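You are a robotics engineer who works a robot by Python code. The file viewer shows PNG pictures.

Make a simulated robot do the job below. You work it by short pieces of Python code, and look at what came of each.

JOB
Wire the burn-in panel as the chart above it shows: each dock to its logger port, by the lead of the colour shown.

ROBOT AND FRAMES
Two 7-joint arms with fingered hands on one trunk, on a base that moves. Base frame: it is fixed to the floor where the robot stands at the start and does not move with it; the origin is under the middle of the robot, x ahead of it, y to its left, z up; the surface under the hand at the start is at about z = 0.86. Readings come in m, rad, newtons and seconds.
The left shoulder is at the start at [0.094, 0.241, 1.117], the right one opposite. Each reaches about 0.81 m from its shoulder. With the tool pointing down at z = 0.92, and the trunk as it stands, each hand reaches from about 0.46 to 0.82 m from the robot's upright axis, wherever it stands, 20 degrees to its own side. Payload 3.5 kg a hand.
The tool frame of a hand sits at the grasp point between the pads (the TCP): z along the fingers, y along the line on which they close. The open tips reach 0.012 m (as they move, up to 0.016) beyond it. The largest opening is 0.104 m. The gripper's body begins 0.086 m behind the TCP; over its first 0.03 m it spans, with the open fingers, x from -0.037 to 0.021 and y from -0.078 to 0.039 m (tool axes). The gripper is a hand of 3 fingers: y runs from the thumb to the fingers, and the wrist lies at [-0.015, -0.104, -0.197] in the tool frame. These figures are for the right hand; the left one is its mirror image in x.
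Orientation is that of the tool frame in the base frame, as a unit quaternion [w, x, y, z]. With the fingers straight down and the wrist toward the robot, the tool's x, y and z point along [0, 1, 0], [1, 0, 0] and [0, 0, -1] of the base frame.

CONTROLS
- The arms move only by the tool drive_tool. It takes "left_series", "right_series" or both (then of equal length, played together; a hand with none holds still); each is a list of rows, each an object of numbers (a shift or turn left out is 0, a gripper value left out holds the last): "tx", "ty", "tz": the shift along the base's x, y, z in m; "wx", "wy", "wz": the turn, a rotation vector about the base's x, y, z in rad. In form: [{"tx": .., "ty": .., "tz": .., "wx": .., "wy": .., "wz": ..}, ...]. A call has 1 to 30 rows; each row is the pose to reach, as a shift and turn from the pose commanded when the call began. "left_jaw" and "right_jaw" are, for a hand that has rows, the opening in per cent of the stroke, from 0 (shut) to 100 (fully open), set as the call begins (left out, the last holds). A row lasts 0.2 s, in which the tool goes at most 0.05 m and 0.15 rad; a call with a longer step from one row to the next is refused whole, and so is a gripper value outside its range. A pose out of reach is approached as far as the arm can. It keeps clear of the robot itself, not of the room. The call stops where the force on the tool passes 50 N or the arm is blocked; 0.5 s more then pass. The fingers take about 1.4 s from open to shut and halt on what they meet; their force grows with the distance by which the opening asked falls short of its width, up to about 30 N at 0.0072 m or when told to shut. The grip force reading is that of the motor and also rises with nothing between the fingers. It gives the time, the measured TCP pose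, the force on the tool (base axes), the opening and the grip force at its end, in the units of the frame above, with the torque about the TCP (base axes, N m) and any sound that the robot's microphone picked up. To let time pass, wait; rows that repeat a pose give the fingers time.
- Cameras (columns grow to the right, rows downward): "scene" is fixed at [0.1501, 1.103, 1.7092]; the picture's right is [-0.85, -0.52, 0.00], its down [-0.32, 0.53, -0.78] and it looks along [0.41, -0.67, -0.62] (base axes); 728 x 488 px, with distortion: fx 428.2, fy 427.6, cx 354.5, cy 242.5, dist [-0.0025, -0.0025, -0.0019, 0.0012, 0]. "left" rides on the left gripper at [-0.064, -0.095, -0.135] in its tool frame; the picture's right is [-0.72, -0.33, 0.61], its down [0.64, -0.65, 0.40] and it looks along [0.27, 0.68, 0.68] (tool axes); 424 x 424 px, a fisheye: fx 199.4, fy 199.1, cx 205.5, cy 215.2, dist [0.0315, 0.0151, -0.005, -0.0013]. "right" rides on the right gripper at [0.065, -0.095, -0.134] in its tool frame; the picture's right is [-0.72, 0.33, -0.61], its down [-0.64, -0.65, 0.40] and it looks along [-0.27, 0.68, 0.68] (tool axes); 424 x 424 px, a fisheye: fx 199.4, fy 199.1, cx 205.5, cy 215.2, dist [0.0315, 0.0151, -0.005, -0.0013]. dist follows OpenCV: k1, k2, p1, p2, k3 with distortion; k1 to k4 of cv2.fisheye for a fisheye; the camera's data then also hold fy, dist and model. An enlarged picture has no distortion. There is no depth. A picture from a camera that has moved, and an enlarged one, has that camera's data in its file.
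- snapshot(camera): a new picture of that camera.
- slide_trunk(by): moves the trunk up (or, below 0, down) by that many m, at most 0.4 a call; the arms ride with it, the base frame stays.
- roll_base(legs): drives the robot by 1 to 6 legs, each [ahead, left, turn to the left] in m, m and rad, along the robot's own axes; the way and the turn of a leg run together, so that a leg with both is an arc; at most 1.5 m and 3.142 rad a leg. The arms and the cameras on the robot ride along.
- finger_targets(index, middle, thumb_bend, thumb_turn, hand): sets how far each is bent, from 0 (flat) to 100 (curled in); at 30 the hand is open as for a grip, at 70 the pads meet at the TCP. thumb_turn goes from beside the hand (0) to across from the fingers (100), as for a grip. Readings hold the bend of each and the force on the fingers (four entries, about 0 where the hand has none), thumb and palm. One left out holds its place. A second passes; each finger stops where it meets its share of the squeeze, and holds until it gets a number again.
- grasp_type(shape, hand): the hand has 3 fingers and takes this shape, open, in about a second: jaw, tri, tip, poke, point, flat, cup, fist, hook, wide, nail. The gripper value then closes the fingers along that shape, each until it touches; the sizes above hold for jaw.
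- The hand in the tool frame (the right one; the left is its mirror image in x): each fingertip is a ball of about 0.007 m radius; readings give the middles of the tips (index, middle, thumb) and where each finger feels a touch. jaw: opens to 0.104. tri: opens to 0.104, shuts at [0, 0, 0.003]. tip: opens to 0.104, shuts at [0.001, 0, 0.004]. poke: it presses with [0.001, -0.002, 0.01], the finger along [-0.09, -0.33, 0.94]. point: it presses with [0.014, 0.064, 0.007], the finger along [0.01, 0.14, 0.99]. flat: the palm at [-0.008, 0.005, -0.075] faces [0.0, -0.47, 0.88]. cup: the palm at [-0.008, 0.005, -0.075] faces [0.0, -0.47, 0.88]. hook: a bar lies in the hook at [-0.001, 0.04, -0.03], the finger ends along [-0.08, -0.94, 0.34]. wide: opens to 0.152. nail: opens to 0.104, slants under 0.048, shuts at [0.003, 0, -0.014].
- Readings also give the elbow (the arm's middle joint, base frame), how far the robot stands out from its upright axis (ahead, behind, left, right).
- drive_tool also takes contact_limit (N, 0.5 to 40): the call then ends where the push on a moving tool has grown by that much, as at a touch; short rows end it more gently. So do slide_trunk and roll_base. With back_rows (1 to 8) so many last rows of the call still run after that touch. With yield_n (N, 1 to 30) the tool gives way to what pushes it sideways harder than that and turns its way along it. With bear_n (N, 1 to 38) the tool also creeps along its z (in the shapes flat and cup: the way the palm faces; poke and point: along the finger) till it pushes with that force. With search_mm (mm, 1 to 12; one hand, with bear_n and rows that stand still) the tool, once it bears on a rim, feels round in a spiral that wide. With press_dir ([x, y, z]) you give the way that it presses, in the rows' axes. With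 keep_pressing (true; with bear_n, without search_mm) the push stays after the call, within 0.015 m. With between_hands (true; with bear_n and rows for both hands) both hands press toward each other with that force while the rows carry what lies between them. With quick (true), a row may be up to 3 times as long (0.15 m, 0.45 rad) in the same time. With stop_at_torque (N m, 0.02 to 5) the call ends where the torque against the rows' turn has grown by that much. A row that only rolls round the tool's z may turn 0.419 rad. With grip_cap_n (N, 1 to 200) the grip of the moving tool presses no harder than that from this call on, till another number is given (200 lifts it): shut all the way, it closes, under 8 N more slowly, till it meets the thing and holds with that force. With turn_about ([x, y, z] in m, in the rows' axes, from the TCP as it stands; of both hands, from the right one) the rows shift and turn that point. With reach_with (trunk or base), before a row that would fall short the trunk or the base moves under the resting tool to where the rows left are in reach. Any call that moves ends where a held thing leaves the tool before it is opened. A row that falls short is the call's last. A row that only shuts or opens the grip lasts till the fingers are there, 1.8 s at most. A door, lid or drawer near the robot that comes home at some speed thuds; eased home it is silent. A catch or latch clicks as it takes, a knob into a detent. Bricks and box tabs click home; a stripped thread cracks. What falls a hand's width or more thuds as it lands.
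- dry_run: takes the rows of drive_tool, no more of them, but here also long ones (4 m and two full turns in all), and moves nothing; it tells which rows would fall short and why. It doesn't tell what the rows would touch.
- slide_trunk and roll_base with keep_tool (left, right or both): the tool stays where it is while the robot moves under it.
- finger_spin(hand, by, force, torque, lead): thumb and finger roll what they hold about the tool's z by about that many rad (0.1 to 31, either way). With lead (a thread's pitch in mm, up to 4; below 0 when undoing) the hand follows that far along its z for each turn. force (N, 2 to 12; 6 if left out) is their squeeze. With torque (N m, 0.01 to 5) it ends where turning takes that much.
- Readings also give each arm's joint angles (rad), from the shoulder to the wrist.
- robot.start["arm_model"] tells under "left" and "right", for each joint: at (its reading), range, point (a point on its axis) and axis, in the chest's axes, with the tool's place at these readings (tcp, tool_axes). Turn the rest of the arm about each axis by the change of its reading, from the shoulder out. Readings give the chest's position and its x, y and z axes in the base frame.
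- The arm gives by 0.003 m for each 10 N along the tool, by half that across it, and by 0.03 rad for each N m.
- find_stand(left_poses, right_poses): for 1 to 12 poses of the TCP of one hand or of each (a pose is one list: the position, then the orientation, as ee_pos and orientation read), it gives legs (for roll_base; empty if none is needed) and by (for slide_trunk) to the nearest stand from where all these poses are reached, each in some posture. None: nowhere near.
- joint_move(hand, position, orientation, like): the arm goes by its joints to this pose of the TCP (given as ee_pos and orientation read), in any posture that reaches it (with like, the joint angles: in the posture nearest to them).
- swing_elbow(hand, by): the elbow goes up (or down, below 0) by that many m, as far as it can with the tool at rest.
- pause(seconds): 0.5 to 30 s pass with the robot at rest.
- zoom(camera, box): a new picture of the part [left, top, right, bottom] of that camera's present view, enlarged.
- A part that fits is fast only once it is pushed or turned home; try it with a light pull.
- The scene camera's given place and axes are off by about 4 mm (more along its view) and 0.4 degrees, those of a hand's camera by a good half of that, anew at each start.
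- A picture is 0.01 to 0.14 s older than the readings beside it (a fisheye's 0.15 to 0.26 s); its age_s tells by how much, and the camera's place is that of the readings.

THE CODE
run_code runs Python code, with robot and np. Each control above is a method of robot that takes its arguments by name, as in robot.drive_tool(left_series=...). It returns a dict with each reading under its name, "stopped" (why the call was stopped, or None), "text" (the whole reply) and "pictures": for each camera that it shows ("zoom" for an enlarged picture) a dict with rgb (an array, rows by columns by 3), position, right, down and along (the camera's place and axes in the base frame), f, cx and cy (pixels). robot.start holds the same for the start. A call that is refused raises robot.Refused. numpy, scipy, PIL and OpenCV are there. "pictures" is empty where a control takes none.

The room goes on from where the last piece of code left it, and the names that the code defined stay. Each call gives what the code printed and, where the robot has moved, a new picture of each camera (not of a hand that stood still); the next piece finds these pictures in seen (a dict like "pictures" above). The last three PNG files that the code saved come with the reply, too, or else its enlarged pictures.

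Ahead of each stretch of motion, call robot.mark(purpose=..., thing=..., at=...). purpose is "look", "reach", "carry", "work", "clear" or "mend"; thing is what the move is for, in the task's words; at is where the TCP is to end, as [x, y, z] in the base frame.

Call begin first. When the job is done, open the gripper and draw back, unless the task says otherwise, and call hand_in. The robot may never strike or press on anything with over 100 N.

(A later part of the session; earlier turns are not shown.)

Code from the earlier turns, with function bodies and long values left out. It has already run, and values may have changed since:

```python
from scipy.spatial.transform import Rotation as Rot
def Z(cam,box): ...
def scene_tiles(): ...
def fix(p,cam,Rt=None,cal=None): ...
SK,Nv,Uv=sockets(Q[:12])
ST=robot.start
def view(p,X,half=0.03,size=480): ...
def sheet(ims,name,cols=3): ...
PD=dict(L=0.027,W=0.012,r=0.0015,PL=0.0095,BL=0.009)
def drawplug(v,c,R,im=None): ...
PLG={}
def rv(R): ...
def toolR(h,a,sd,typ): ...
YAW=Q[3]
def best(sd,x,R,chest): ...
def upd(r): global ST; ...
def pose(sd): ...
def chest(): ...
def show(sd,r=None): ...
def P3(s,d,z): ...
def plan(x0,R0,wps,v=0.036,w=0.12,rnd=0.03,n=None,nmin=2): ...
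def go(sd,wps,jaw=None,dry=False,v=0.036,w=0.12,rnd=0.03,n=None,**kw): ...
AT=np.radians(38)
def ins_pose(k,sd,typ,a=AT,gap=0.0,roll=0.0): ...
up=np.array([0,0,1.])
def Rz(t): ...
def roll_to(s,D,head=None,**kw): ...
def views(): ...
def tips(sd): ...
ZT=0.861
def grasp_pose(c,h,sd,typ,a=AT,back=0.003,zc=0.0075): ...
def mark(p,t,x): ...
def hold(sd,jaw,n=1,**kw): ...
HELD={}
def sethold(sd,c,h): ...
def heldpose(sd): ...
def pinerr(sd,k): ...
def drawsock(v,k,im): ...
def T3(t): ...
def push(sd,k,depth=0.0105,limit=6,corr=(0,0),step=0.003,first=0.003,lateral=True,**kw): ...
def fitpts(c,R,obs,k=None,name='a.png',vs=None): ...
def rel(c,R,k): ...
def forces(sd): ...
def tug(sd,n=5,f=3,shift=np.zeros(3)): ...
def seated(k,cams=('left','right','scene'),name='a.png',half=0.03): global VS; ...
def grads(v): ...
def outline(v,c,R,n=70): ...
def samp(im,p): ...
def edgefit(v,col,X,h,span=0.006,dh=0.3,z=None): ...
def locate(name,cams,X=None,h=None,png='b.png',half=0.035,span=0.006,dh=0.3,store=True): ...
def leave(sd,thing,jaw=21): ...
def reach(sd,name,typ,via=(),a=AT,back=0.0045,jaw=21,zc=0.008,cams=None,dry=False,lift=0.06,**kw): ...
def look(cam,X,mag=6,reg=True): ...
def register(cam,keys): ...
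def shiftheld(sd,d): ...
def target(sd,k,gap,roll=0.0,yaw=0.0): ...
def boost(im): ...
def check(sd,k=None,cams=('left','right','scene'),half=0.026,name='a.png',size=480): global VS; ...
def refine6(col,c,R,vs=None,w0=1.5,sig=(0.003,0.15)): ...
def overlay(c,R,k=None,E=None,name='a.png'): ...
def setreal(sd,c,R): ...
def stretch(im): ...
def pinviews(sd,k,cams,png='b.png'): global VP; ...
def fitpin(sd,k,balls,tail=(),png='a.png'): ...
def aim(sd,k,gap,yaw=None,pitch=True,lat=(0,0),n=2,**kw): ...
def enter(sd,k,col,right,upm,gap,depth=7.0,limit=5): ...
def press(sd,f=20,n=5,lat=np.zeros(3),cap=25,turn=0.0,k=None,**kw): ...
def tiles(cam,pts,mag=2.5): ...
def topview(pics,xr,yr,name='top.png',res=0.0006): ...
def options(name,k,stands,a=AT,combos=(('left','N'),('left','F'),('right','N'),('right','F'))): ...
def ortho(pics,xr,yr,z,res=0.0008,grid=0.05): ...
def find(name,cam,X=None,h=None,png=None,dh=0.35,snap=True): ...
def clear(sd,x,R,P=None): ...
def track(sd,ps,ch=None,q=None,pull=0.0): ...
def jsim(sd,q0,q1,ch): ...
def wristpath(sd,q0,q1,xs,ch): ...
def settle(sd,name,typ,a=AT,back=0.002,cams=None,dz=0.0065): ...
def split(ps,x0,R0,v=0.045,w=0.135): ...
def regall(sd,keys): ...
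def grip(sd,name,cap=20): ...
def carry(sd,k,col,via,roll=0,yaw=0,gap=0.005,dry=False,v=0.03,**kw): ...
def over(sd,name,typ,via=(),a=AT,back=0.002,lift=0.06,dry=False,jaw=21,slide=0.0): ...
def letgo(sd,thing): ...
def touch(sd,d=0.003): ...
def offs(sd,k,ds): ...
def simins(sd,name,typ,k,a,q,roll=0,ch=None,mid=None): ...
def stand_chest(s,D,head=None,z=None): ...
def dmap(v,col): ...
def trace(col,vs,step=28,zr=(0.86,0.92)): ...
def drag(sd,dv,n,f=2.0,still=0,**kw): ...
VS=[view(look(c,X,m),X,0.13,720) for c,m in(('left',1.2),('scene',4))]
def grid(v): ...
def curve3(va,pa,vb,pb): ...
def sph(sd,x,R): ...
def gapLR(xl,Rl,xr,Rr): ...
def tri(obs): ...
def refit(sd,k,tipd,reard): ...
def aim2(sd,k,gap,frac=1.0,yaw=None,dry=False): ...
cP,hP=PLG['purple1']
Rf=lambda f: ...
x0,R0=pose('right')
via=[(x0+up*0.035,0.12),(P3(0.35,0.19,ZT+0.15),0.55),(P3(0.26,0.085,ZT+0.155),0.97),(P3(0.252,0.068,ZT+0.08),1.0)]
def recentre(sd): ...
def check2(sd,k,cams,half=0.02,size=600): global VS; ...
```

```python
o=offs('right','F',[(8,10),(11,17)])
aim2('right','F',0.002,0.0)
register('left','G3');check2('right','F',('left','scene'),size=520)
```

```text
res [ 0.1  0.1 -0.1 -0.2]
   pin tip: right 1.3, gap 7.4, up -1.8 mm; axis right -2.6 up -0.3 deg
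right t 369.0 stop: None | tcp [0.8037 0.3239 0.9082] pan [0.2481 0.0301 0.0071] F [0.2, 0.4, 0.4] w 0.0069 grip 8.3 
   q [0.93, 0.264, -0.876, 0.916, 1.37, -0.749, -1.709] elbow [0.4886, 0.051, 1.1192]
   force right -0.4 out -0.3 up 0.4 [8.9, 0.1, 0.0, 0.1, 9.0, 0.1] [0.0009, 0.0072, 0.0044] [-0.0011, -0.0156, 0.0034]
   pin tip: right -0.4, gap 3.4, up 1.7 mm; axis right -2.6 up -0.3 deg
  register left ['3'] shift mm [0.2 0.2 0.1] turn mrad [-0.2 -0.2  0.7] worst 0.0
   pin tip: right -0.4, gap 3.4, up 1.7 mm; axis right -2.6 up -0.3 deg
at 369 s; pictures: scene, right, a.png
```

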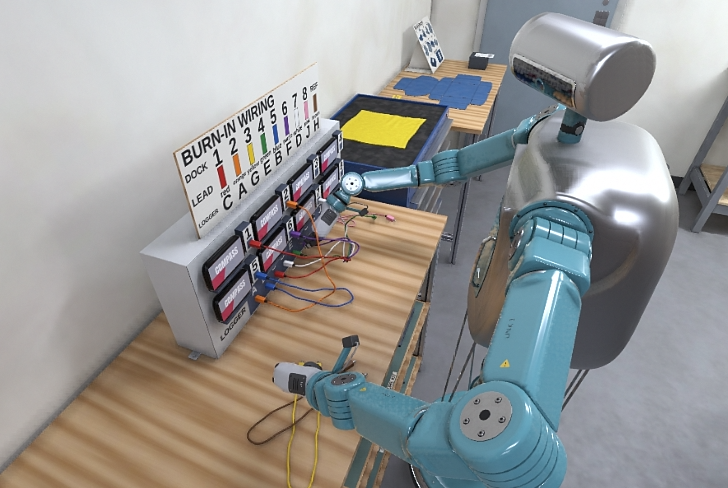

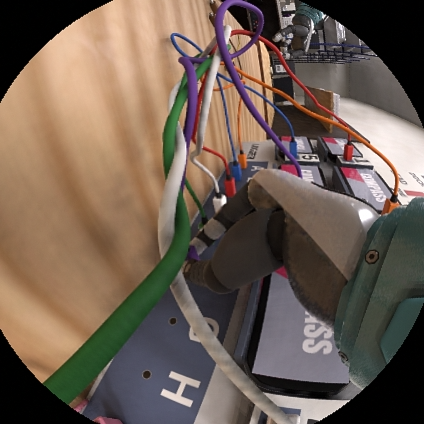

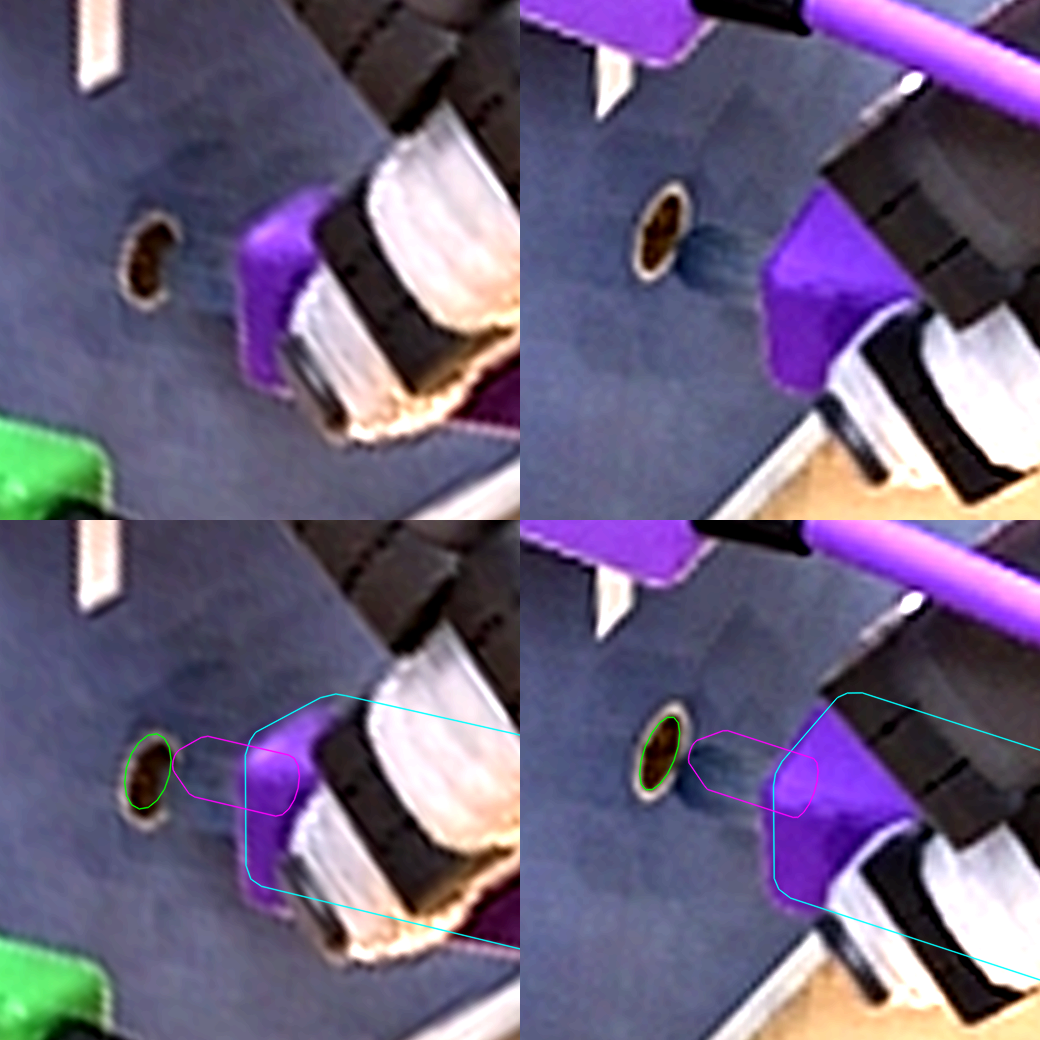

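```python
o=offs('right','F',[(-8,13),(-12,20)])
d=enter('right','F','purple',*o)
check2('right','F',('left','scene'),size=460)
```

```text
res [-0.7  0.3  0.7 -0.4]
   pin tip: right -2.1, gap 3.6, up 1.1 mm; axis right -2.6 up -0.3 deg
right t 370.9 stop: stopped in row 5 (right hand): the force on the tool changed by as much as was asked; the commanded pose now lies on the row's line, as far along as the tool got | tcp [0.8117 0.3223 0.9073] pan [0.2511 0.0225 0.0062] F [-1.7, -1.1, 0.0] w 0.0056 grip 17.7 
   q [0.951, 0.237, -0.859, 0.846, 1.398, -0.757, -1.766] elbow [0.4914, 0.0627, 1.1222]
   force right 0.8 out 1.9 up 0.0 [17.1, 0.0, 0.0, 0.0, 17.5, 0.0] [0.0009, 0.0072, 0.0044] [0.0, -0.0131, 0.0031]
   depth by the arm 4.0 mm
   pin tip: right 0.9, gap -4.0, up 0.2 mm; axis right -2.6 up -0.3 deg
at 371 s; pictures: scene, right, a.png
```

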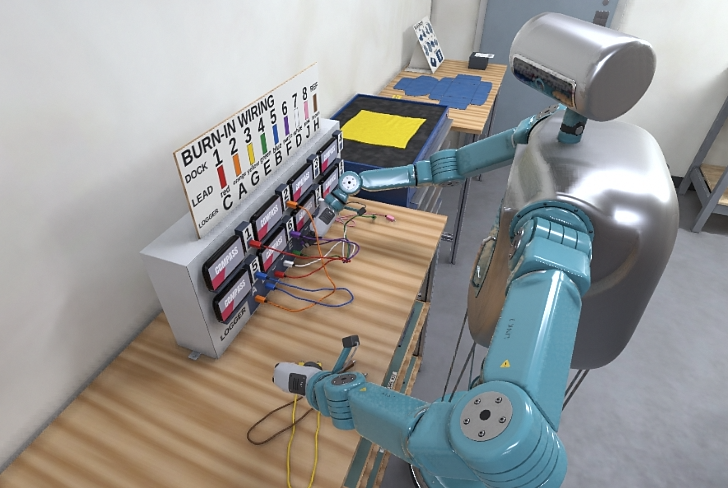

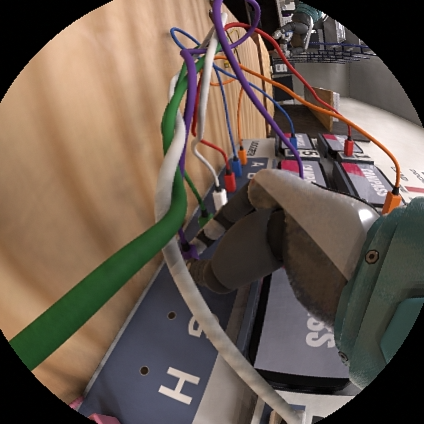

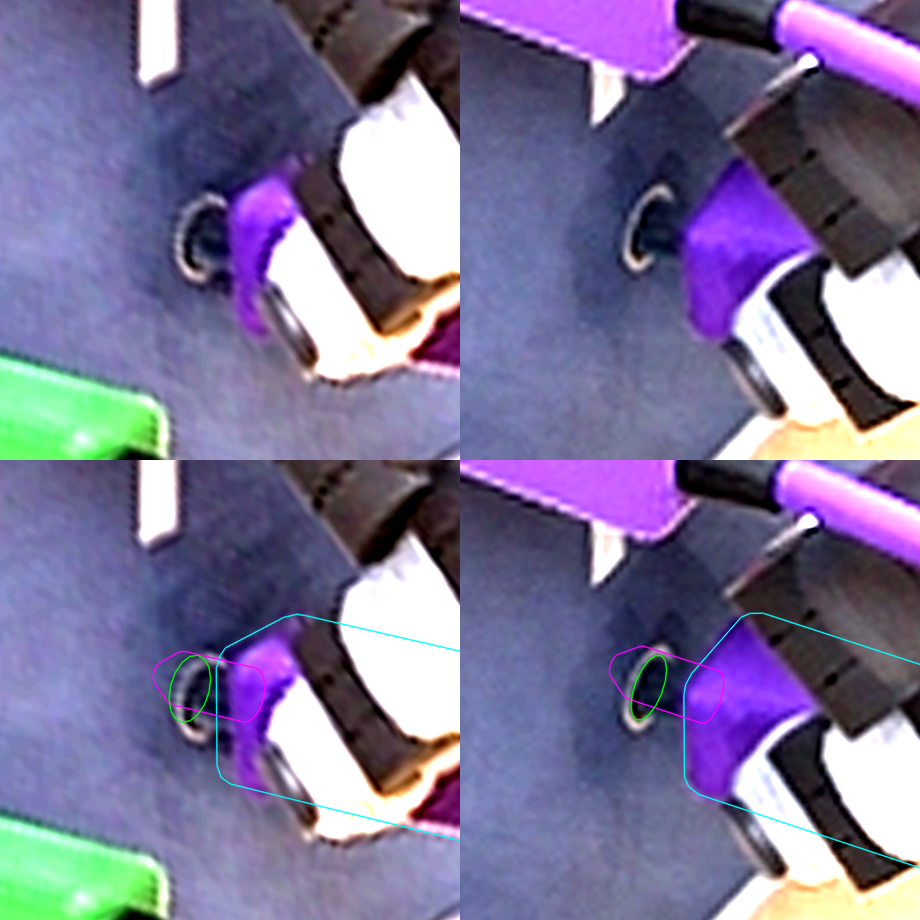

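```python
ok=press('right',19,n=6,lat=-up*0.0004,turn=-0.02,k='F');print(ok)
if ok: tug('right',n=4,f=2.5)
seated('F',('left','scene'))
```

```text
right t 372.5 stop: None | tcp [0.8201 0.3251 0.9058] pan [0.2498 0.0138 0.0047] F [-15.4, -2.4, 2.7] w 0.0057 grip 24.9 
   q [0.981, 0.192, -0.846, 0.749, 1.414, -0.756, -1.812] elbow [0.4951, 0.0732, 1.1303]
   ! heard: snap
   force right -0.3 out 15.6 up 2.7 [27.1, 0.1, 0.0, 0.0, 26.7, 0.0] [0.0022, 0.0086, 0.0029] [0.0008, -0.013, 0.0013]
   went 8.8 mm
True
right t 373.6 stop: None | tcp [0.8168 0.3235 0.9056] pan [0.2508 0.0173 0.0045] F [4.3, 0.8, -2.0] w 0.0048 grip 25.2 
   q [0.951, 0.229, -0.857, 0.834, 1.381, -0.74, -1.756] elbow [0.4924, 0.0607, 1.1236]
   force right -0.0 out -4.4 up -2.0 [23.0, 0.0, 0.1, 0.1, 22.5, 0.0] [0.0015, 0.0083, 0.004] [-0.0026, -0.0119, 0.0023]
   mean [0.08, 1.03, -1.4]
at 374 s; pictures: scene, right, a.png
```

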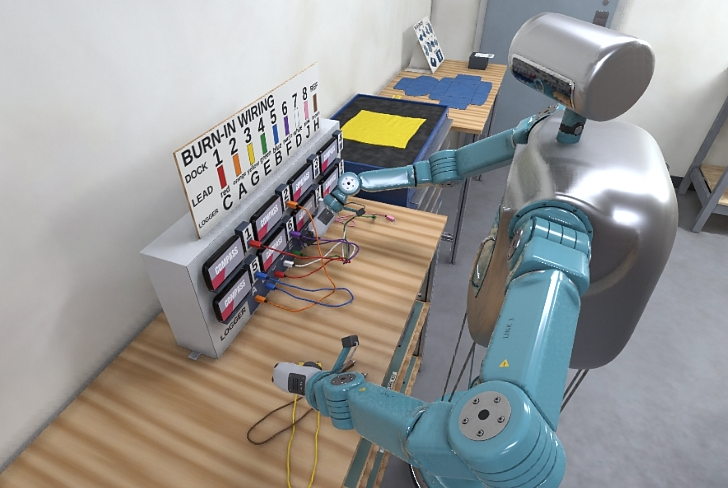

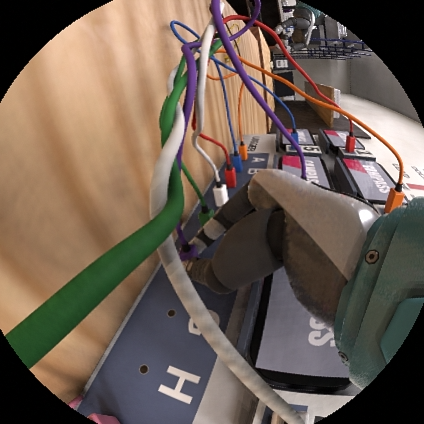

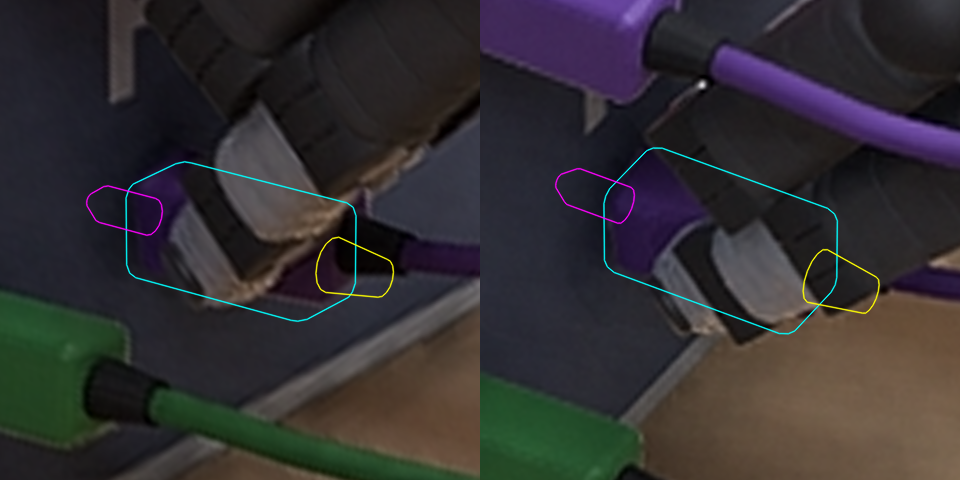

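```python
ims=find('yellow1','left',snap=False,dh=0.1)+find('yellow2','left',snap=False,dh=0.1)
a=np.radians(42)
def bq(sd,x,R,ch):
    b=best(sd,x,R,ch);return '--' if b is None else '%.2f %s'%(b[0],b[1].round(2))
for st in(0.38,0.42,0.46,0.5,0.55):
    ch=stand_chest(st,0.666);print('stand',st)
    print('  y2 F',bq('left',*grasp_pose(*PLG['yellow2'],'left','F',a),ch),'| y1 F',bq('left',*grasp_pose(*PLG['yellow1'],'left','F',a),ch))
    print('  G F ',bq('left',*ins_pose('G','left','F',a,roll=-0.3),ch),'| H F',bq('left',*ins_pose('H','left','F',np.radians(50),roll=-0.2),ch))
    print('  y N ',bq('left',*grasp_pose(P3(-0.08,0.24,ZT),np.radians(110),'left','N',AT),ch),'| 3 N',bq('left',*ins_pose('3','left','N',AT),ch))
    print('  b1 F',bq('left',*grasp_pose(*PLG['brown1'],'left','F',np.radians(50)),ch),'| b2 F',bq('left',*grasp_pose(*PLG['brown2'],'left','F',np.radians(50)),ch))
    print('  green N',bq('right',*grasp_pose(P3(0.455,0.17,ZT),np.radians(-30),'right','N',np.radians(33)),ch),'| REF leftN',bq('left',*ins_pose('R','left','N',AT),ch))
```

```text
yellow1 left [0.5711 0.6703 0.867 ] -62.8 deg, err 0.10, edges 1.00
   yellow2 left [0.5344 0.6498 0.867 ] -52.6 deg, err 0.05, edges 1.00
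stand 0.38
  y2 F 0.85 [ 0.42  1.32 -1.17  1.24  0.41  0.35  1.89] | y1 F 0.35 [ 0.86  1.11 -1.64  0.74  0.21  0.72  2.11]
  G F  0.29 [ 1.28 -0.1  -1.96  0.68 -2.32  1.16 -0.03] | H F --
  y N  0.40 [ 0.21  0.82 -0.57  1.76 -0.12 -1.36  0.63] | 3 N 0.78 [ 1.35  0.38 -1.25  1.32  1.28 -0.83 -0.91]
  b1 F -- | b2 F --
  green N 0.49 [ 0.5   0.31 -0.98  1.67 -0.04 -1.06  0.02] | REF leftN --
stand 0.42
  y2 F 0.64 [ 0.52  1.28 -1.28  1.02  0.3   0.51  2.02] | y1 F --
  G F  0.45 [ 1.31  0.05 -1.95  0.85 -2.36  1.17  0.01] | H F 0.12 [ 1.21 -0.24 -2.06  0.5  -2.42  1.18  0.09]
  y N  0.45 [ 0.19  0.9  -0.54  1.71 -0.06 -1.25  0.63] | 3 N 0.79 [ 1.17  0.4  -0.95  1.37  1.18 -1.   -1.06]
  b1 F -- | b2 F --
  green N 0.58 [ 0.54  0.21 -1.04  1.59 -0.09 -1.09  0.07] | REF leftN --
stand 0.46
  y2 F 0.33 [ 0.56  1.19 -1.26  0.72  0.14  0.7   2.16] | y1 F --
  G F  0.46 [ 1.32  0.17 -1.93  0.97 -2.41  1.16  0.01] | H F 0.34 [ 1.27 -0.06 -2.06  0.76 -2.47  1.22  0.17]
  y N  0.52 [ 0.18  0.96 -0.5   1.64 -0.   -1.14  0.62] | 3 N 0.77 [ 1.14  0.48 -0.89  1.4   1.24 -1.03 -1.14]
  b1 F -- | b2 F --
  green N 0.51 [ 0.59  0.11 -1.09  1.49 -0.12 -1.11  0.13] | REF leftN 0.21 [ 1.07 -0.11 -1.25  0.6  -1.84  0.47  1.8 ]
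stand 0.5
  y2 F -- | y1 F --
  G F  0.41 [ 1.31  0.29 -1.9   1.05 -2.45  1.14 -0.01] | H F 0.35 [ 1.3   0.07 -2.05  0.91 -2.51  1.22  0.2 ]
  y N  0.61 [ 0.16  1.   -0.46  1.55  0.05 -1.03  0.59] | 3 N 0.76 [ 1.11  0.55 -0.82  1.4   1.3  -1.06 -1.23]
  b1 F -- | b2 F --
  green N 0.40 [ 0.64 -0.   -1.15  1.36 -0.15 -1.11  0.18] | REF leftN 0.40 [ 1.03  0.04 -1.2   0.79 -1.92  0.52  1.85]
stand 0.55
  y2 F -- | y1 F --
  G F  0.36 [ 1.29  0.42 -1.84  1.1  -2.5   1.1  -0.06] | H F 0.29 [ 1.31  0.22 -2.03  1.03 -2.58  1.21  0.2 ]
  y N  0.76 [ 0.16  1.02 -0.41  1.41  0.11 -0.88  0.5 ] | 3 N 0.78 [ 1.07  0.62 -0.74  1.38  1.37 -1.1  -1.35]
  b1 F -- | b2 F --
  green N 0.24 [ 0.7  -0.16 -1.21  1.16 -0.16 -1.08  0.26] | REF leftN 0.54 [ 0.98  0.18 -1.14  0.93 -1.91  0.56  1.8 ]
at 374 s; pictures: 2214_zoom.png, 2216_zoom.png
```

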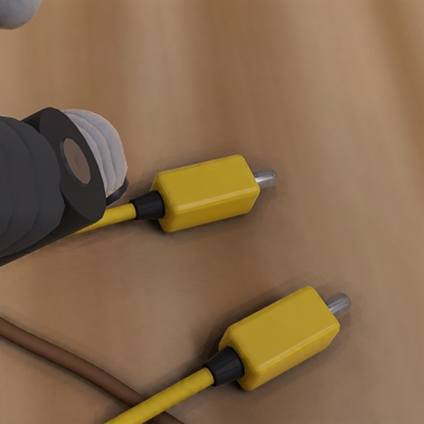

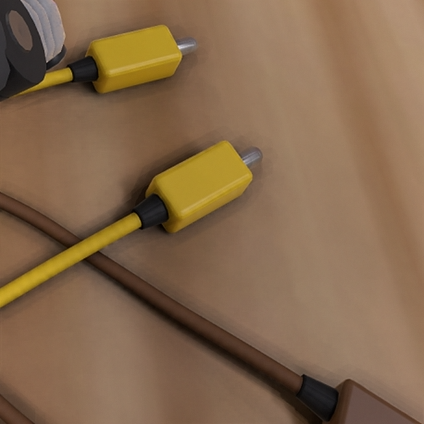

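```python
v=letgo('right','purple lead');x0,R0=pose('right');Rw=toolR(YAW+0.1,np.radians(33),'right','N')
W=[(x0-R0[:,2]*0.05,R0),(P3(0.262,0.085,ZT+0.16),R0),(P3(0.30,0.135,ZT+0.21),Rw)]
ps=go('right',W,dry=True,v=0.03);track('right',ps);go('right',W,v=0.03);forces('right')
seated('F',('scene','right'))
print(bq('left',*grasp_pose(*PLG['yellow2'],'left','F',a),chest()))
```

```text
right t 375.6 stop: None | tcp [0.8167 0.3233 0.9056] pan [0.251  0.0174 0.0045] F [0.1, -0.5, 0.4] w 0.0236 grip 0.0 
   q [0.953, 0.225, -0.855, 0.827, 1.382, -0.74, -1.759] elbow [0.4934, 0.0649, 1.1247]
   fingers [0.0, 0.0, 0.0, 0.1, 0.0, 0.1] [[0.001, 0.0182, 0.0041], [-0.0084, -0.0029, -0.0489], [-0.0011, -0.0192, 0.0028]]
10 rows: every row is in reach
right fingertips at the last pose, as now bent (base frame): [[0.702, 0.272, 1.067], [0.688, 0.246, 1.117], [0.713, 0.236, 1.069]]
  track: err 0.0000 margin 0.67 (end 0.73) elbow z 1.121 panel 0.009 bench 0.059 [ 0.96  0.71 -0.81  1.78  1.33 -1.1  -1.09]
right t 378.1 stop: None | tcp [0.7075 0.254  1.0725] pan [0.3001 0.1371 0.1714] F [1.0, -0.4, -0.1] w 0.0236 grip 0.0 
   q [0.948, 0.707, -0.791, 1.796, 1.312, -1.117, -1.079] elbow [0.473, -0.0776, 1.1596]
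   force right 0.6 out -0.9 up -0.1 [0.1, 0.0, 0.0, 0.1, 0.0, 0.1] [0.001, 0.0182, 0.0041] [-0.0011, -0.0192, 0.0028]
0.29 [-0.24  0.47  0.06  1.88  0.69 -0.65  0.71]
at 378 s; pictures: scene, right, a.png
```

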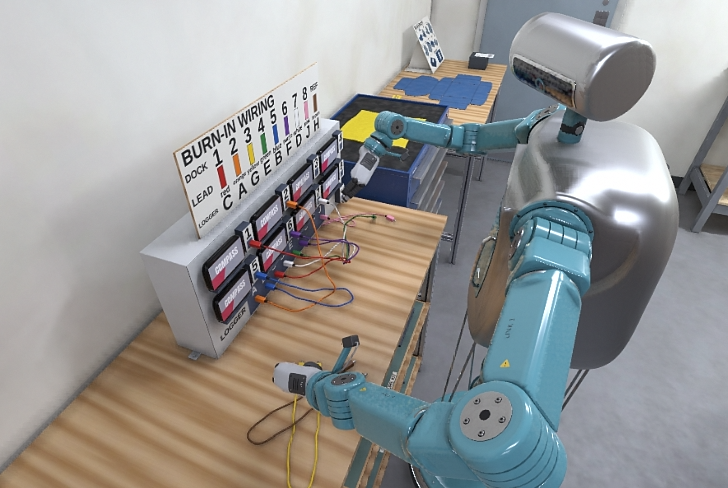

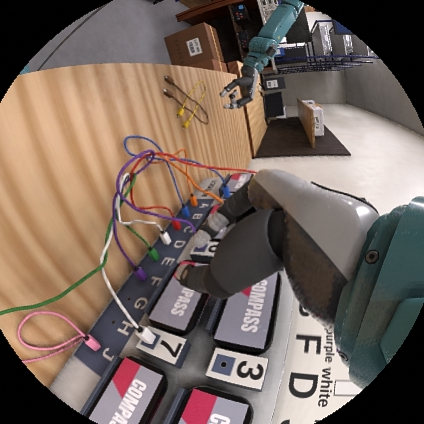

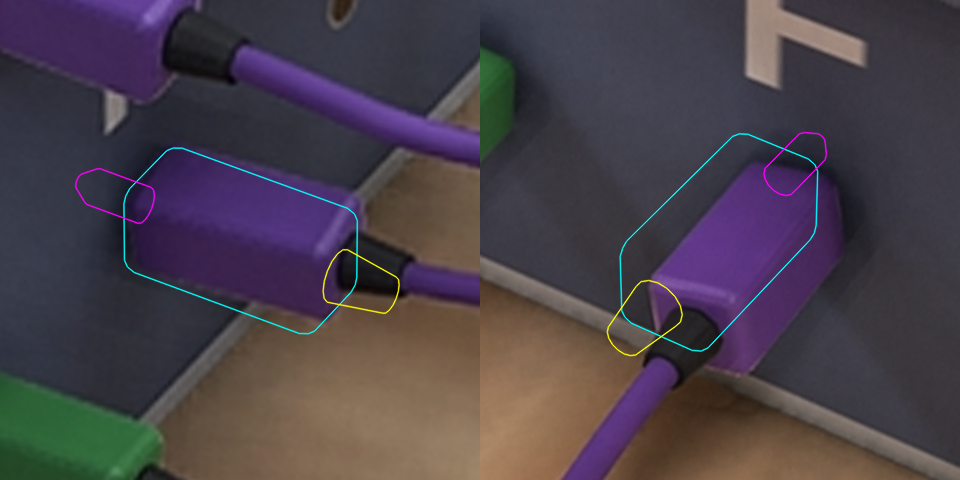

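```python
mark('reach','plug of the yellow lead',PLG['yellow2'][0])
upd(robot.swing_elbow(hand='left',by=-0.17));show('left')
q=over('left','yellow2','F',a=a,lift=0.05,dry=True)
```

```text
left t 380.8 stop: None | tcp [0.5178 0.722  0.9802] pan [-0.1939  0.2418  0.0791] F [-0.3, -0.3, -0.2] w 0.0221 grip 0.0 
   q [0.232, 1.559, -0.841, 1.943, -0.508, -0.056, 2.854] elbow [0.1323, 0.8436, 1.2771]
6 every row is in reach
left fingertips at the last pose, as now bent (base frame): [[0.549, 0.664, 0.878], [0.507, 0.683, 0.91], [0.519, 0.642, 0.878]]
  track: err 0.0000 margin 0.39 (end 0.55) elbow z 1.172 panel 0.174 bench 0.018 [ 0.28  1.2  -1.01  1.91 -0.3  -0.45  2.45]
at 381 s; pictures: scene
```

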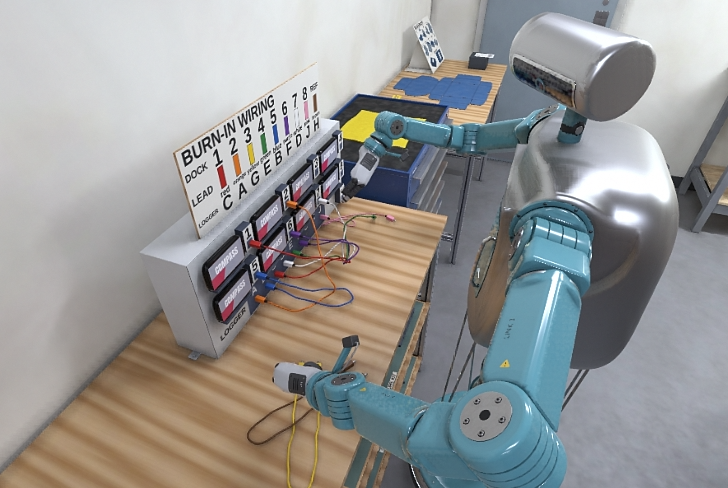

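```python
over('left','yellow2','F',a=a,lift=0.05,jaw=20)
ims=find('yellow2','left',snap=False,dh=0.15);cy=PLG['yellow2'];sheet(ims,'b.png');print(tips('left'))
```

```text
left t 382.3 stop: None | tcp [0.5322 0.6548 0.8803] pan [-0.1252  0.2394 -0.0208] F [0.3, 0.0, 0.1] w 0.0211 grip 0.0 
   q [0.286, 1.199, -1.009, 1.906, -0.286, -0.44, 2.436] elbow [0.1564, 0.8169, 1.1725]
   yellow2 left [0.5315 0.6497 0.867 ] -52.1 deg, err 0.06, edges 0.62
[[0.5489 0.6638 0.8768]
 [0.5059 0.6826 0.9097]
 [0.5179 0.6422 0.8784]]
at 382 s; pictures: scene, left, b.png
```

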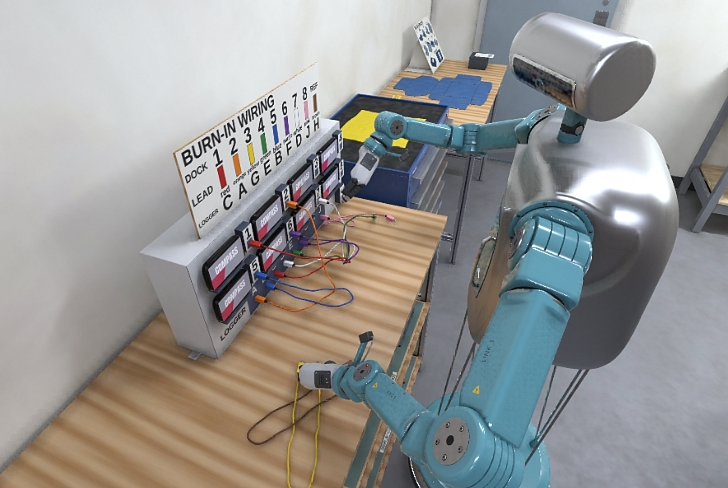

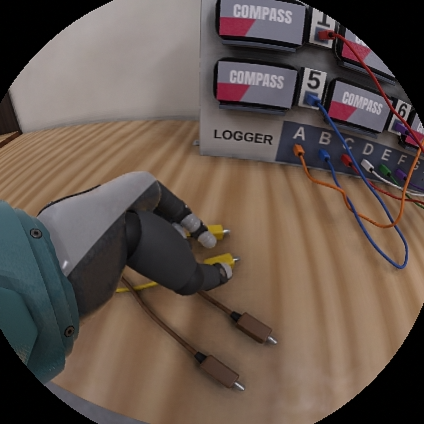

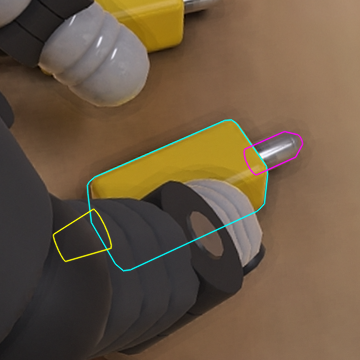

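```python
PLG['yellow2']=(np.array([0.5337,0.6499,0.867]),np.radians(-52.3));settle('left','yellow2','F',a=a,dz=0.005,cams=('left','right'))
```

```text
left t 383.6 stop: stopped in row 3 (left hand): the force on the tool changed by as much as was asked; the commanded pose now lies on the row's line, as far along as the tool got | tcp [0.5315 0.6536 0.8726] pan [-0.1242  0.2403 -0.0285] F [-1.2, 0.1, 0.2] w 0.021 grip 0.0 
   q [0.253, 1.171, -0.986, 1.88, -0.328, -0.433, 2.461] elbow [0.1565, 0.8142, 1.163]
   tips z [0.8693 0.8707]
at 384 s; pictures: scene, left, a.png
```

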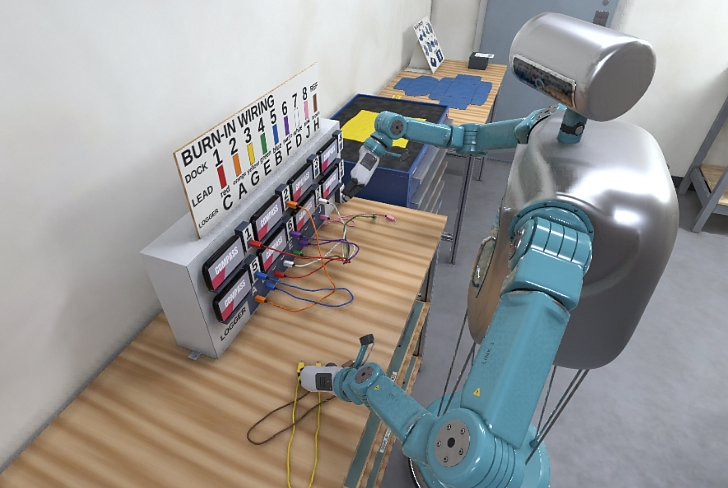

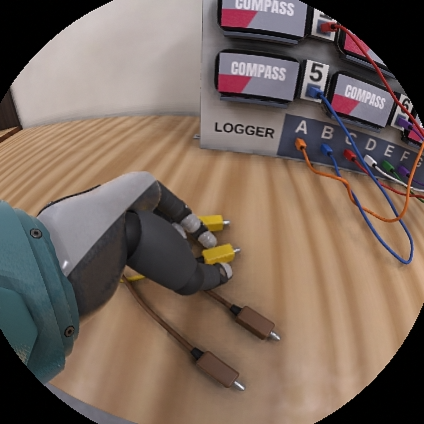

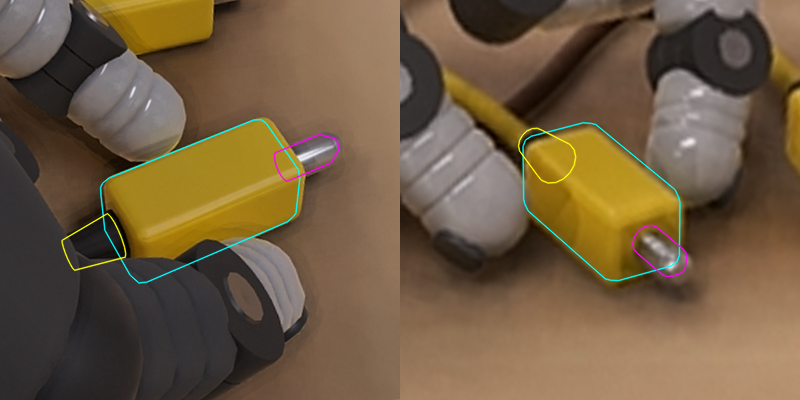

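```python
ok=grip('left','yellow2');x0,R0=pose('left')
R1=Rz(np.radians(-10))@R0;x1=P3(-0.075,0.285,ZT+0.11)
ps=plan(x0,R0,[(x0+up*0.035+Uv*0.01,R0),(x1,R1)]);q=track('left',ps)
for st in(0.43,0.47):
  for roll in(-0.3,):
    ch=stand_chest(st,0.666);x2=x1+Uv*(st-0.161);xi,Ri=target('left','G',0.006,roll,0.03);w=rv(Ri@R1.T);Rf=lambda f:Rot.from_rotvec(w*f).as_matrix()@R1
    W=[(P3(0.27,0.2,ZT+0.175),Rf(0.5)),(P3(0.288,0.085,ZT+0.16),Rf(0.95)),(P3(0.294,0.07,ZT+0.085),Ri),(xi-Nv*0.022+up*0.003,Ri),(xi+Nv*0.016,Ri)]
    track('left',plan(x2,R1,W),ch,q)
```

```text
left t 384.3 stop: None | tcp [0.5315 0.6537 0.8728] pan [-0.1243  0.2403 -0.0283] F [-1.0, -0.3, 1.7] w 0.0057 grip 8.1 
   q [0.255, 1.171, -0.986, 1.88, -0.326, -0.433, 2.461] elbow [0.1565, 0.8142, 1.163]
   fingers [1.8, 0.0, 0.0, 0.1, 2.8, 0.0] [[-0.0009, 0.0112, 0.0046], [0.0089, -0.0043, -0.0472], [-0.0003, -0.0148, 0.0043]]
held at [ 0.0007 -0.0018  0.0072]
   square grip
  track: err 0.0000 margin 0.23 (end 0.23) elbow z 1.173 panel 0.189 bench 0.022 [ 0.38  1.42 -1.05  2.29 -0.08 -0.51  2.28]
  track: err 0.0000 margin 0.15 (end 0.26) elbow z 1.092 panel 0.006 bench 0.034 [ 0.91  0.02 -0.96  0.86 -0.04 -1.33  2.74]
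  track: err 0.0000 margin 0.16 (end 0.28) elbow z 1.094 panel 0.006 bench 0.034 [ 0.89  0.14 -0.98  0.97  0.01 -1.33  2.72]
at 385 s; pictures: scene, left
```

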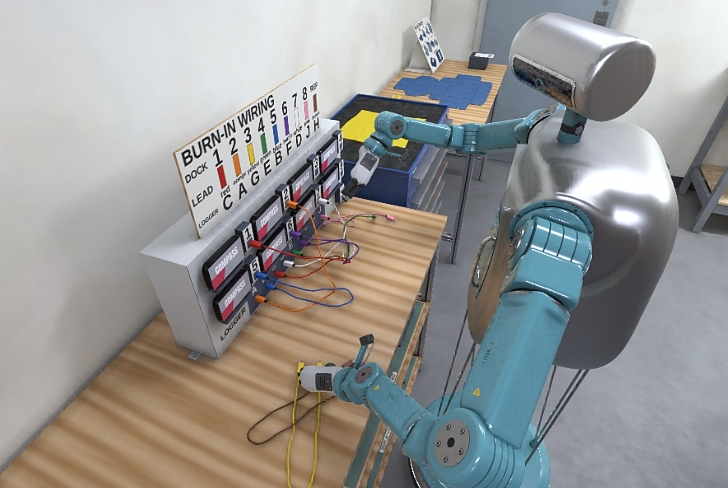

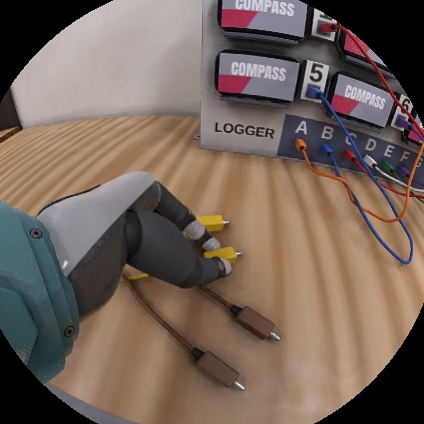

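```python
x1=P3(-0.075,0.28,ZT+0.08)
mark('carry','yellow lead to logger port G',target('left','G',-PD['PL'],-0.3,0.03)[0])
go('left',[(x0+up*0.03+Uv*0.012,R0),(x1,R1)],v=0.028);recentre('left')
roll_to(0.45,0.666);show('left');forces('left');show('right')
```

```text
left t 386.5 stop: None | tcp [0.5012 0.5984 0.9403] pan [-0.0751  0.2798  0.0392] F [0.1, -0.1, 0.1] w 0.0087 grip 9.3 
   q [0.33, 1.332, -1.042, 2.189, -0.145, -0.483, 2.278] elbow [0.1481, 0.8307, 1.2115]
base None [0.215, 0.0151, 0.173] [ 0.449   0.6638 -0.9011] chest [0.2369, 0.0155, 1.2992]
left t 389.2 stop: None | tcp [0.5551 0.3141 0.9397] pan [0.2142 0.2766 0.0386] F [0.8, -0.5, 0.0] w 0.0099 grip 9.3 
   q [0.326, 1.33, -1.04, 2.189, -0.148, -0.483, 2.281] elbow [0.2036, 0.5464, 1.2074]
   force right 0.6 out -0.7 up 0.0 [8.3, 0.0, 0.0, 0.0, 8.2, 0.0] [-0.0024, 0.0088, 0.0038] [-0.0011, -0.0133, 0.0017]
right t 389.2 stop: None | tcp [ 0.7603 -0.0282  1.0708] pan [0.5872 0.1345 0.1697] F [-0.3, 0.3, 0.0] w 0.0236 grip 0.1 
   q [0.948, 0.707, -0.791, 1.794, 1.312, -1.119, -1.079] elbow [0.5292, -0.3577, 1.1592]
at 390 s; pictures: scene, right, left
```

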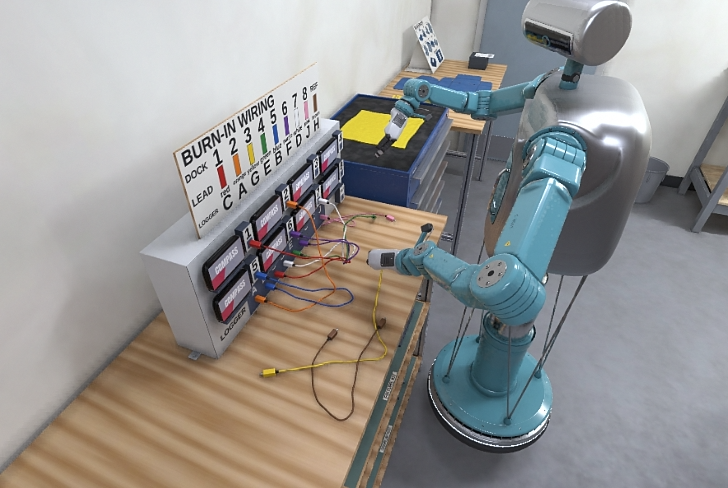

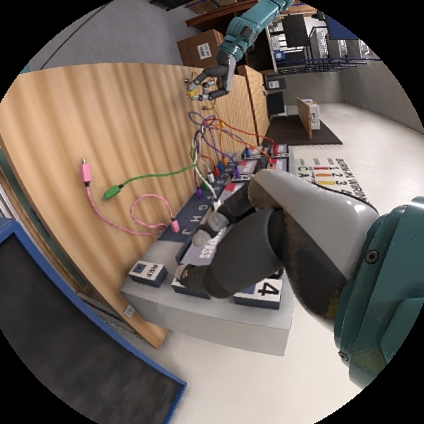

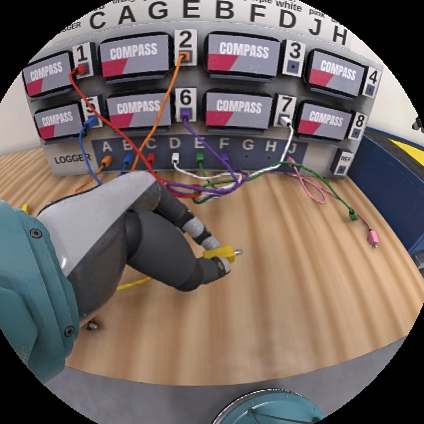

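```python
topview([fix(p,'scene') for p in scene_tiles()+[Z('scene',(270,320,432,428))]],(0.33,0.75),(0.25,0.85),'a.png',0.0005)
```

```text
at 390 s; pictures: a.png
```

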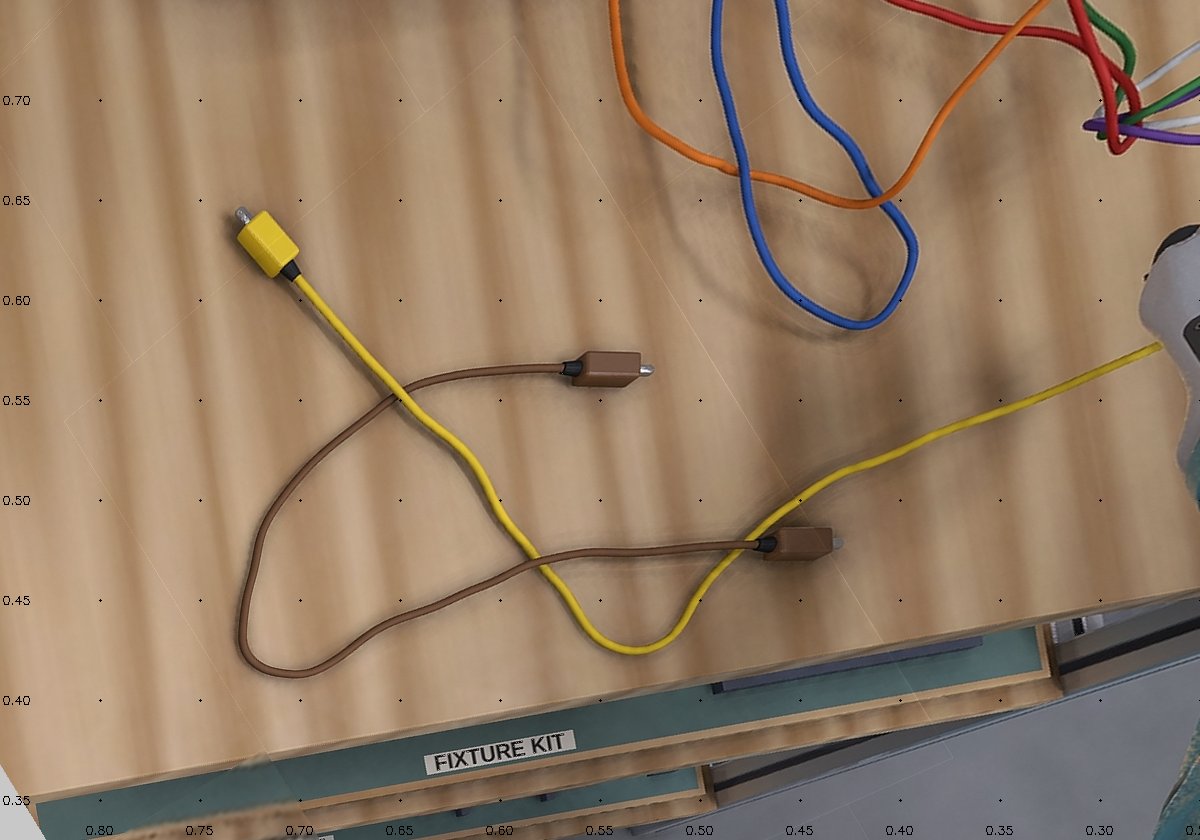

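```python
via=[(P3(0.27,0.205,ZT+0.175),0.45),(P3(0.286,0.088,ZT+0.165),0.95),(P3(0.293,0.07,ZT+0.085),1.0)]
carry('left','G','yellow',via,roll=-0.3,yaw=0.03,gap=0.007,dry=True,v=0.026)
carry('left','G','yellow',via,roll=-0.3,yaw=0.03,gap=0.007,v=0.026);recentre('left')
register('left','GH3');register('right','H348R');check('left','G',('left','right','scene'),size=520)
```

```text
21 every row is in reach
left fingertips at the last pose, as now bent (base frame): [[0.809, 0.284, 0.901], [0.76, 0.275, 0.943], [0.812, 0.264, 0.909]]
  track: err 0.0000 margin 0.15 (end 0.26) elbow z 1.086 panel 0.023 bench 0.033 [ 0.85  0.15 -0.96  1.11 -0.04 -1.43  2.74]
left t 394.2 stop: None | tcp [0.8083 0.2763 0.9062] pan [0.2958 0.0339 0.0051] F [-0.1, -0.6, -0.4] w 0.0077 grip 9.3 
   q [0.843, 0.145, -0.956, 1.108, -0.047, -1.426, 2.737] elbow [0.4302, 0.3159, 1.0977]
   force right 0.6 out 0.2 up -0.4 [8.1, 0.1, 0.0, 0.0, 8.1, 0.0] [-0.0024, 0.0088, 0.0038] [-0.0006, -0.0133, 0.003]
  register left ['G'] shift mm [-0.5  1.3  0.1] turn mrad [0.7 0.3 0.4] worst 0.1
  register right ['H', 'R'] shift mm [-0.4  3.2 -0.3] turn mrad [-0.1  0.1  0.1] worst 0.3
   pin tip: right -1.2, gap 6.0, up 0.2 mm; axis right -1.5 up 0.1 deg
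at 394 s; pictures: scene, left, a.png
```

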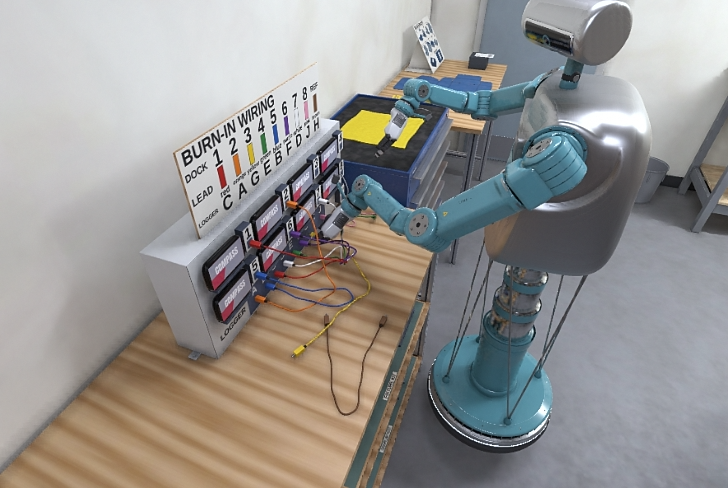

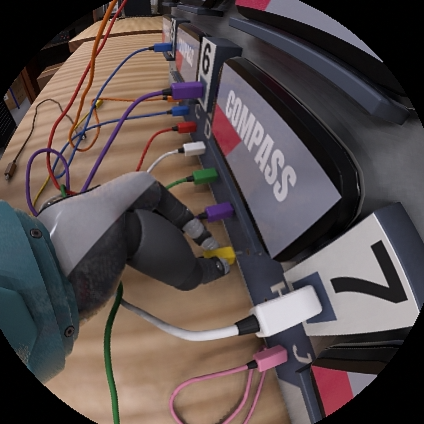

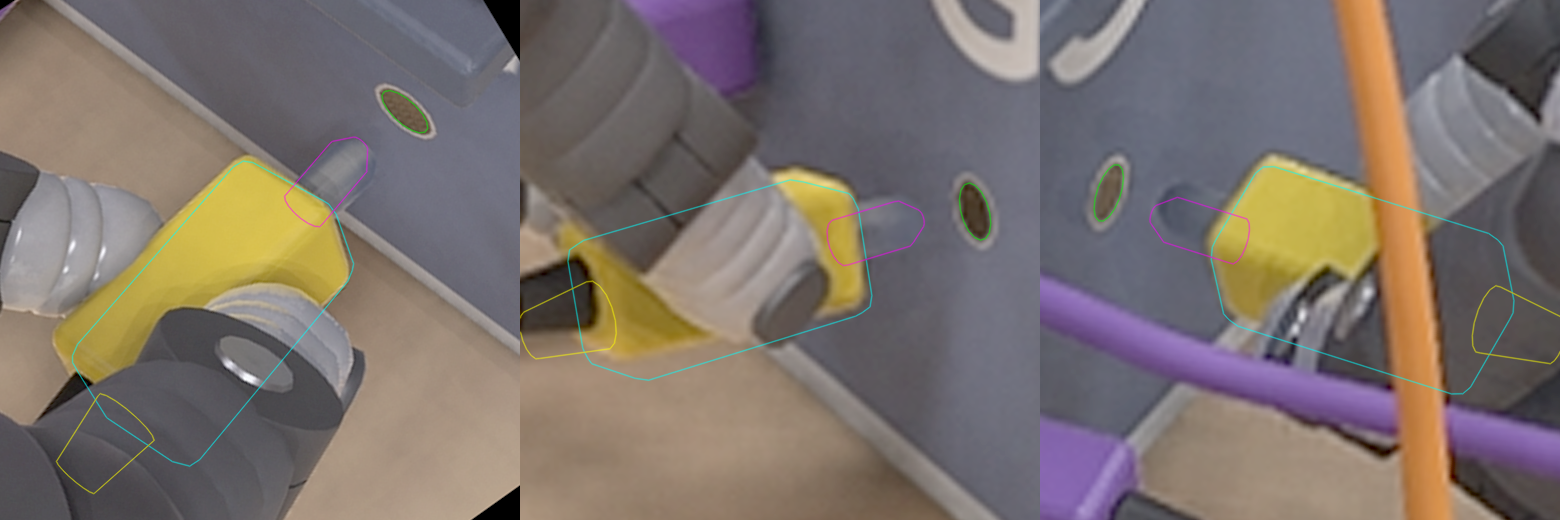

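```python
o=refit('left','G',[(5,3),(-3,-3),(2,-12)],[(-20,-17),(-22,-26),None])
aim2('left','G',0.003,1.0,yaw=0.015)
register('left','GH3');register('right','H348R');check('left','G',('left','right','scene'),size=520)
```

```text
res [-0.5 -0.2 -0.4 -0.2  0.8 -0.4  1.1  0.2  1.1  0.6]
   pin tip: right -0.6, gap 6.4, up 1.2 mm; axis right 3.2 up -1.1 deg
left t 395.1 stop: None | tcp [0.8104 0.2733 0.905 ] pan [0.2991 0.0324 0.0039] F [-0.6, 0.6, 0.2] w 0.0077 grip 9.2 
   q [0.857, 0.093, -0.949, 1.033, -0.086, -1.44, 2.803] elbow [0.4378, 0.3025, 1.0952]
   force right -0.7 out 0.5 up 0.2 [8.2, 0.1, 0.0, 0.1, 8.1, 0.1] [-0.0024, 0.0088, 0.0038] [-0.0006, -0.0133, 0.003]
   pin tip: right 0.8, gap 4.6, up 0.4 mm; axis right -0.9 up -0.1 deg
  register left none
  register right ['H', 'R'] shift mm [-0.4  3.  -0.2] turn mrad [0.  0.1 0.3] worst 0.3
   pin tip: right 0.8, gap 4.6, up 0.4 mm; axis right -0.9 up -0.1 deg
at 396 s; pictures: scene, left, a.png
```

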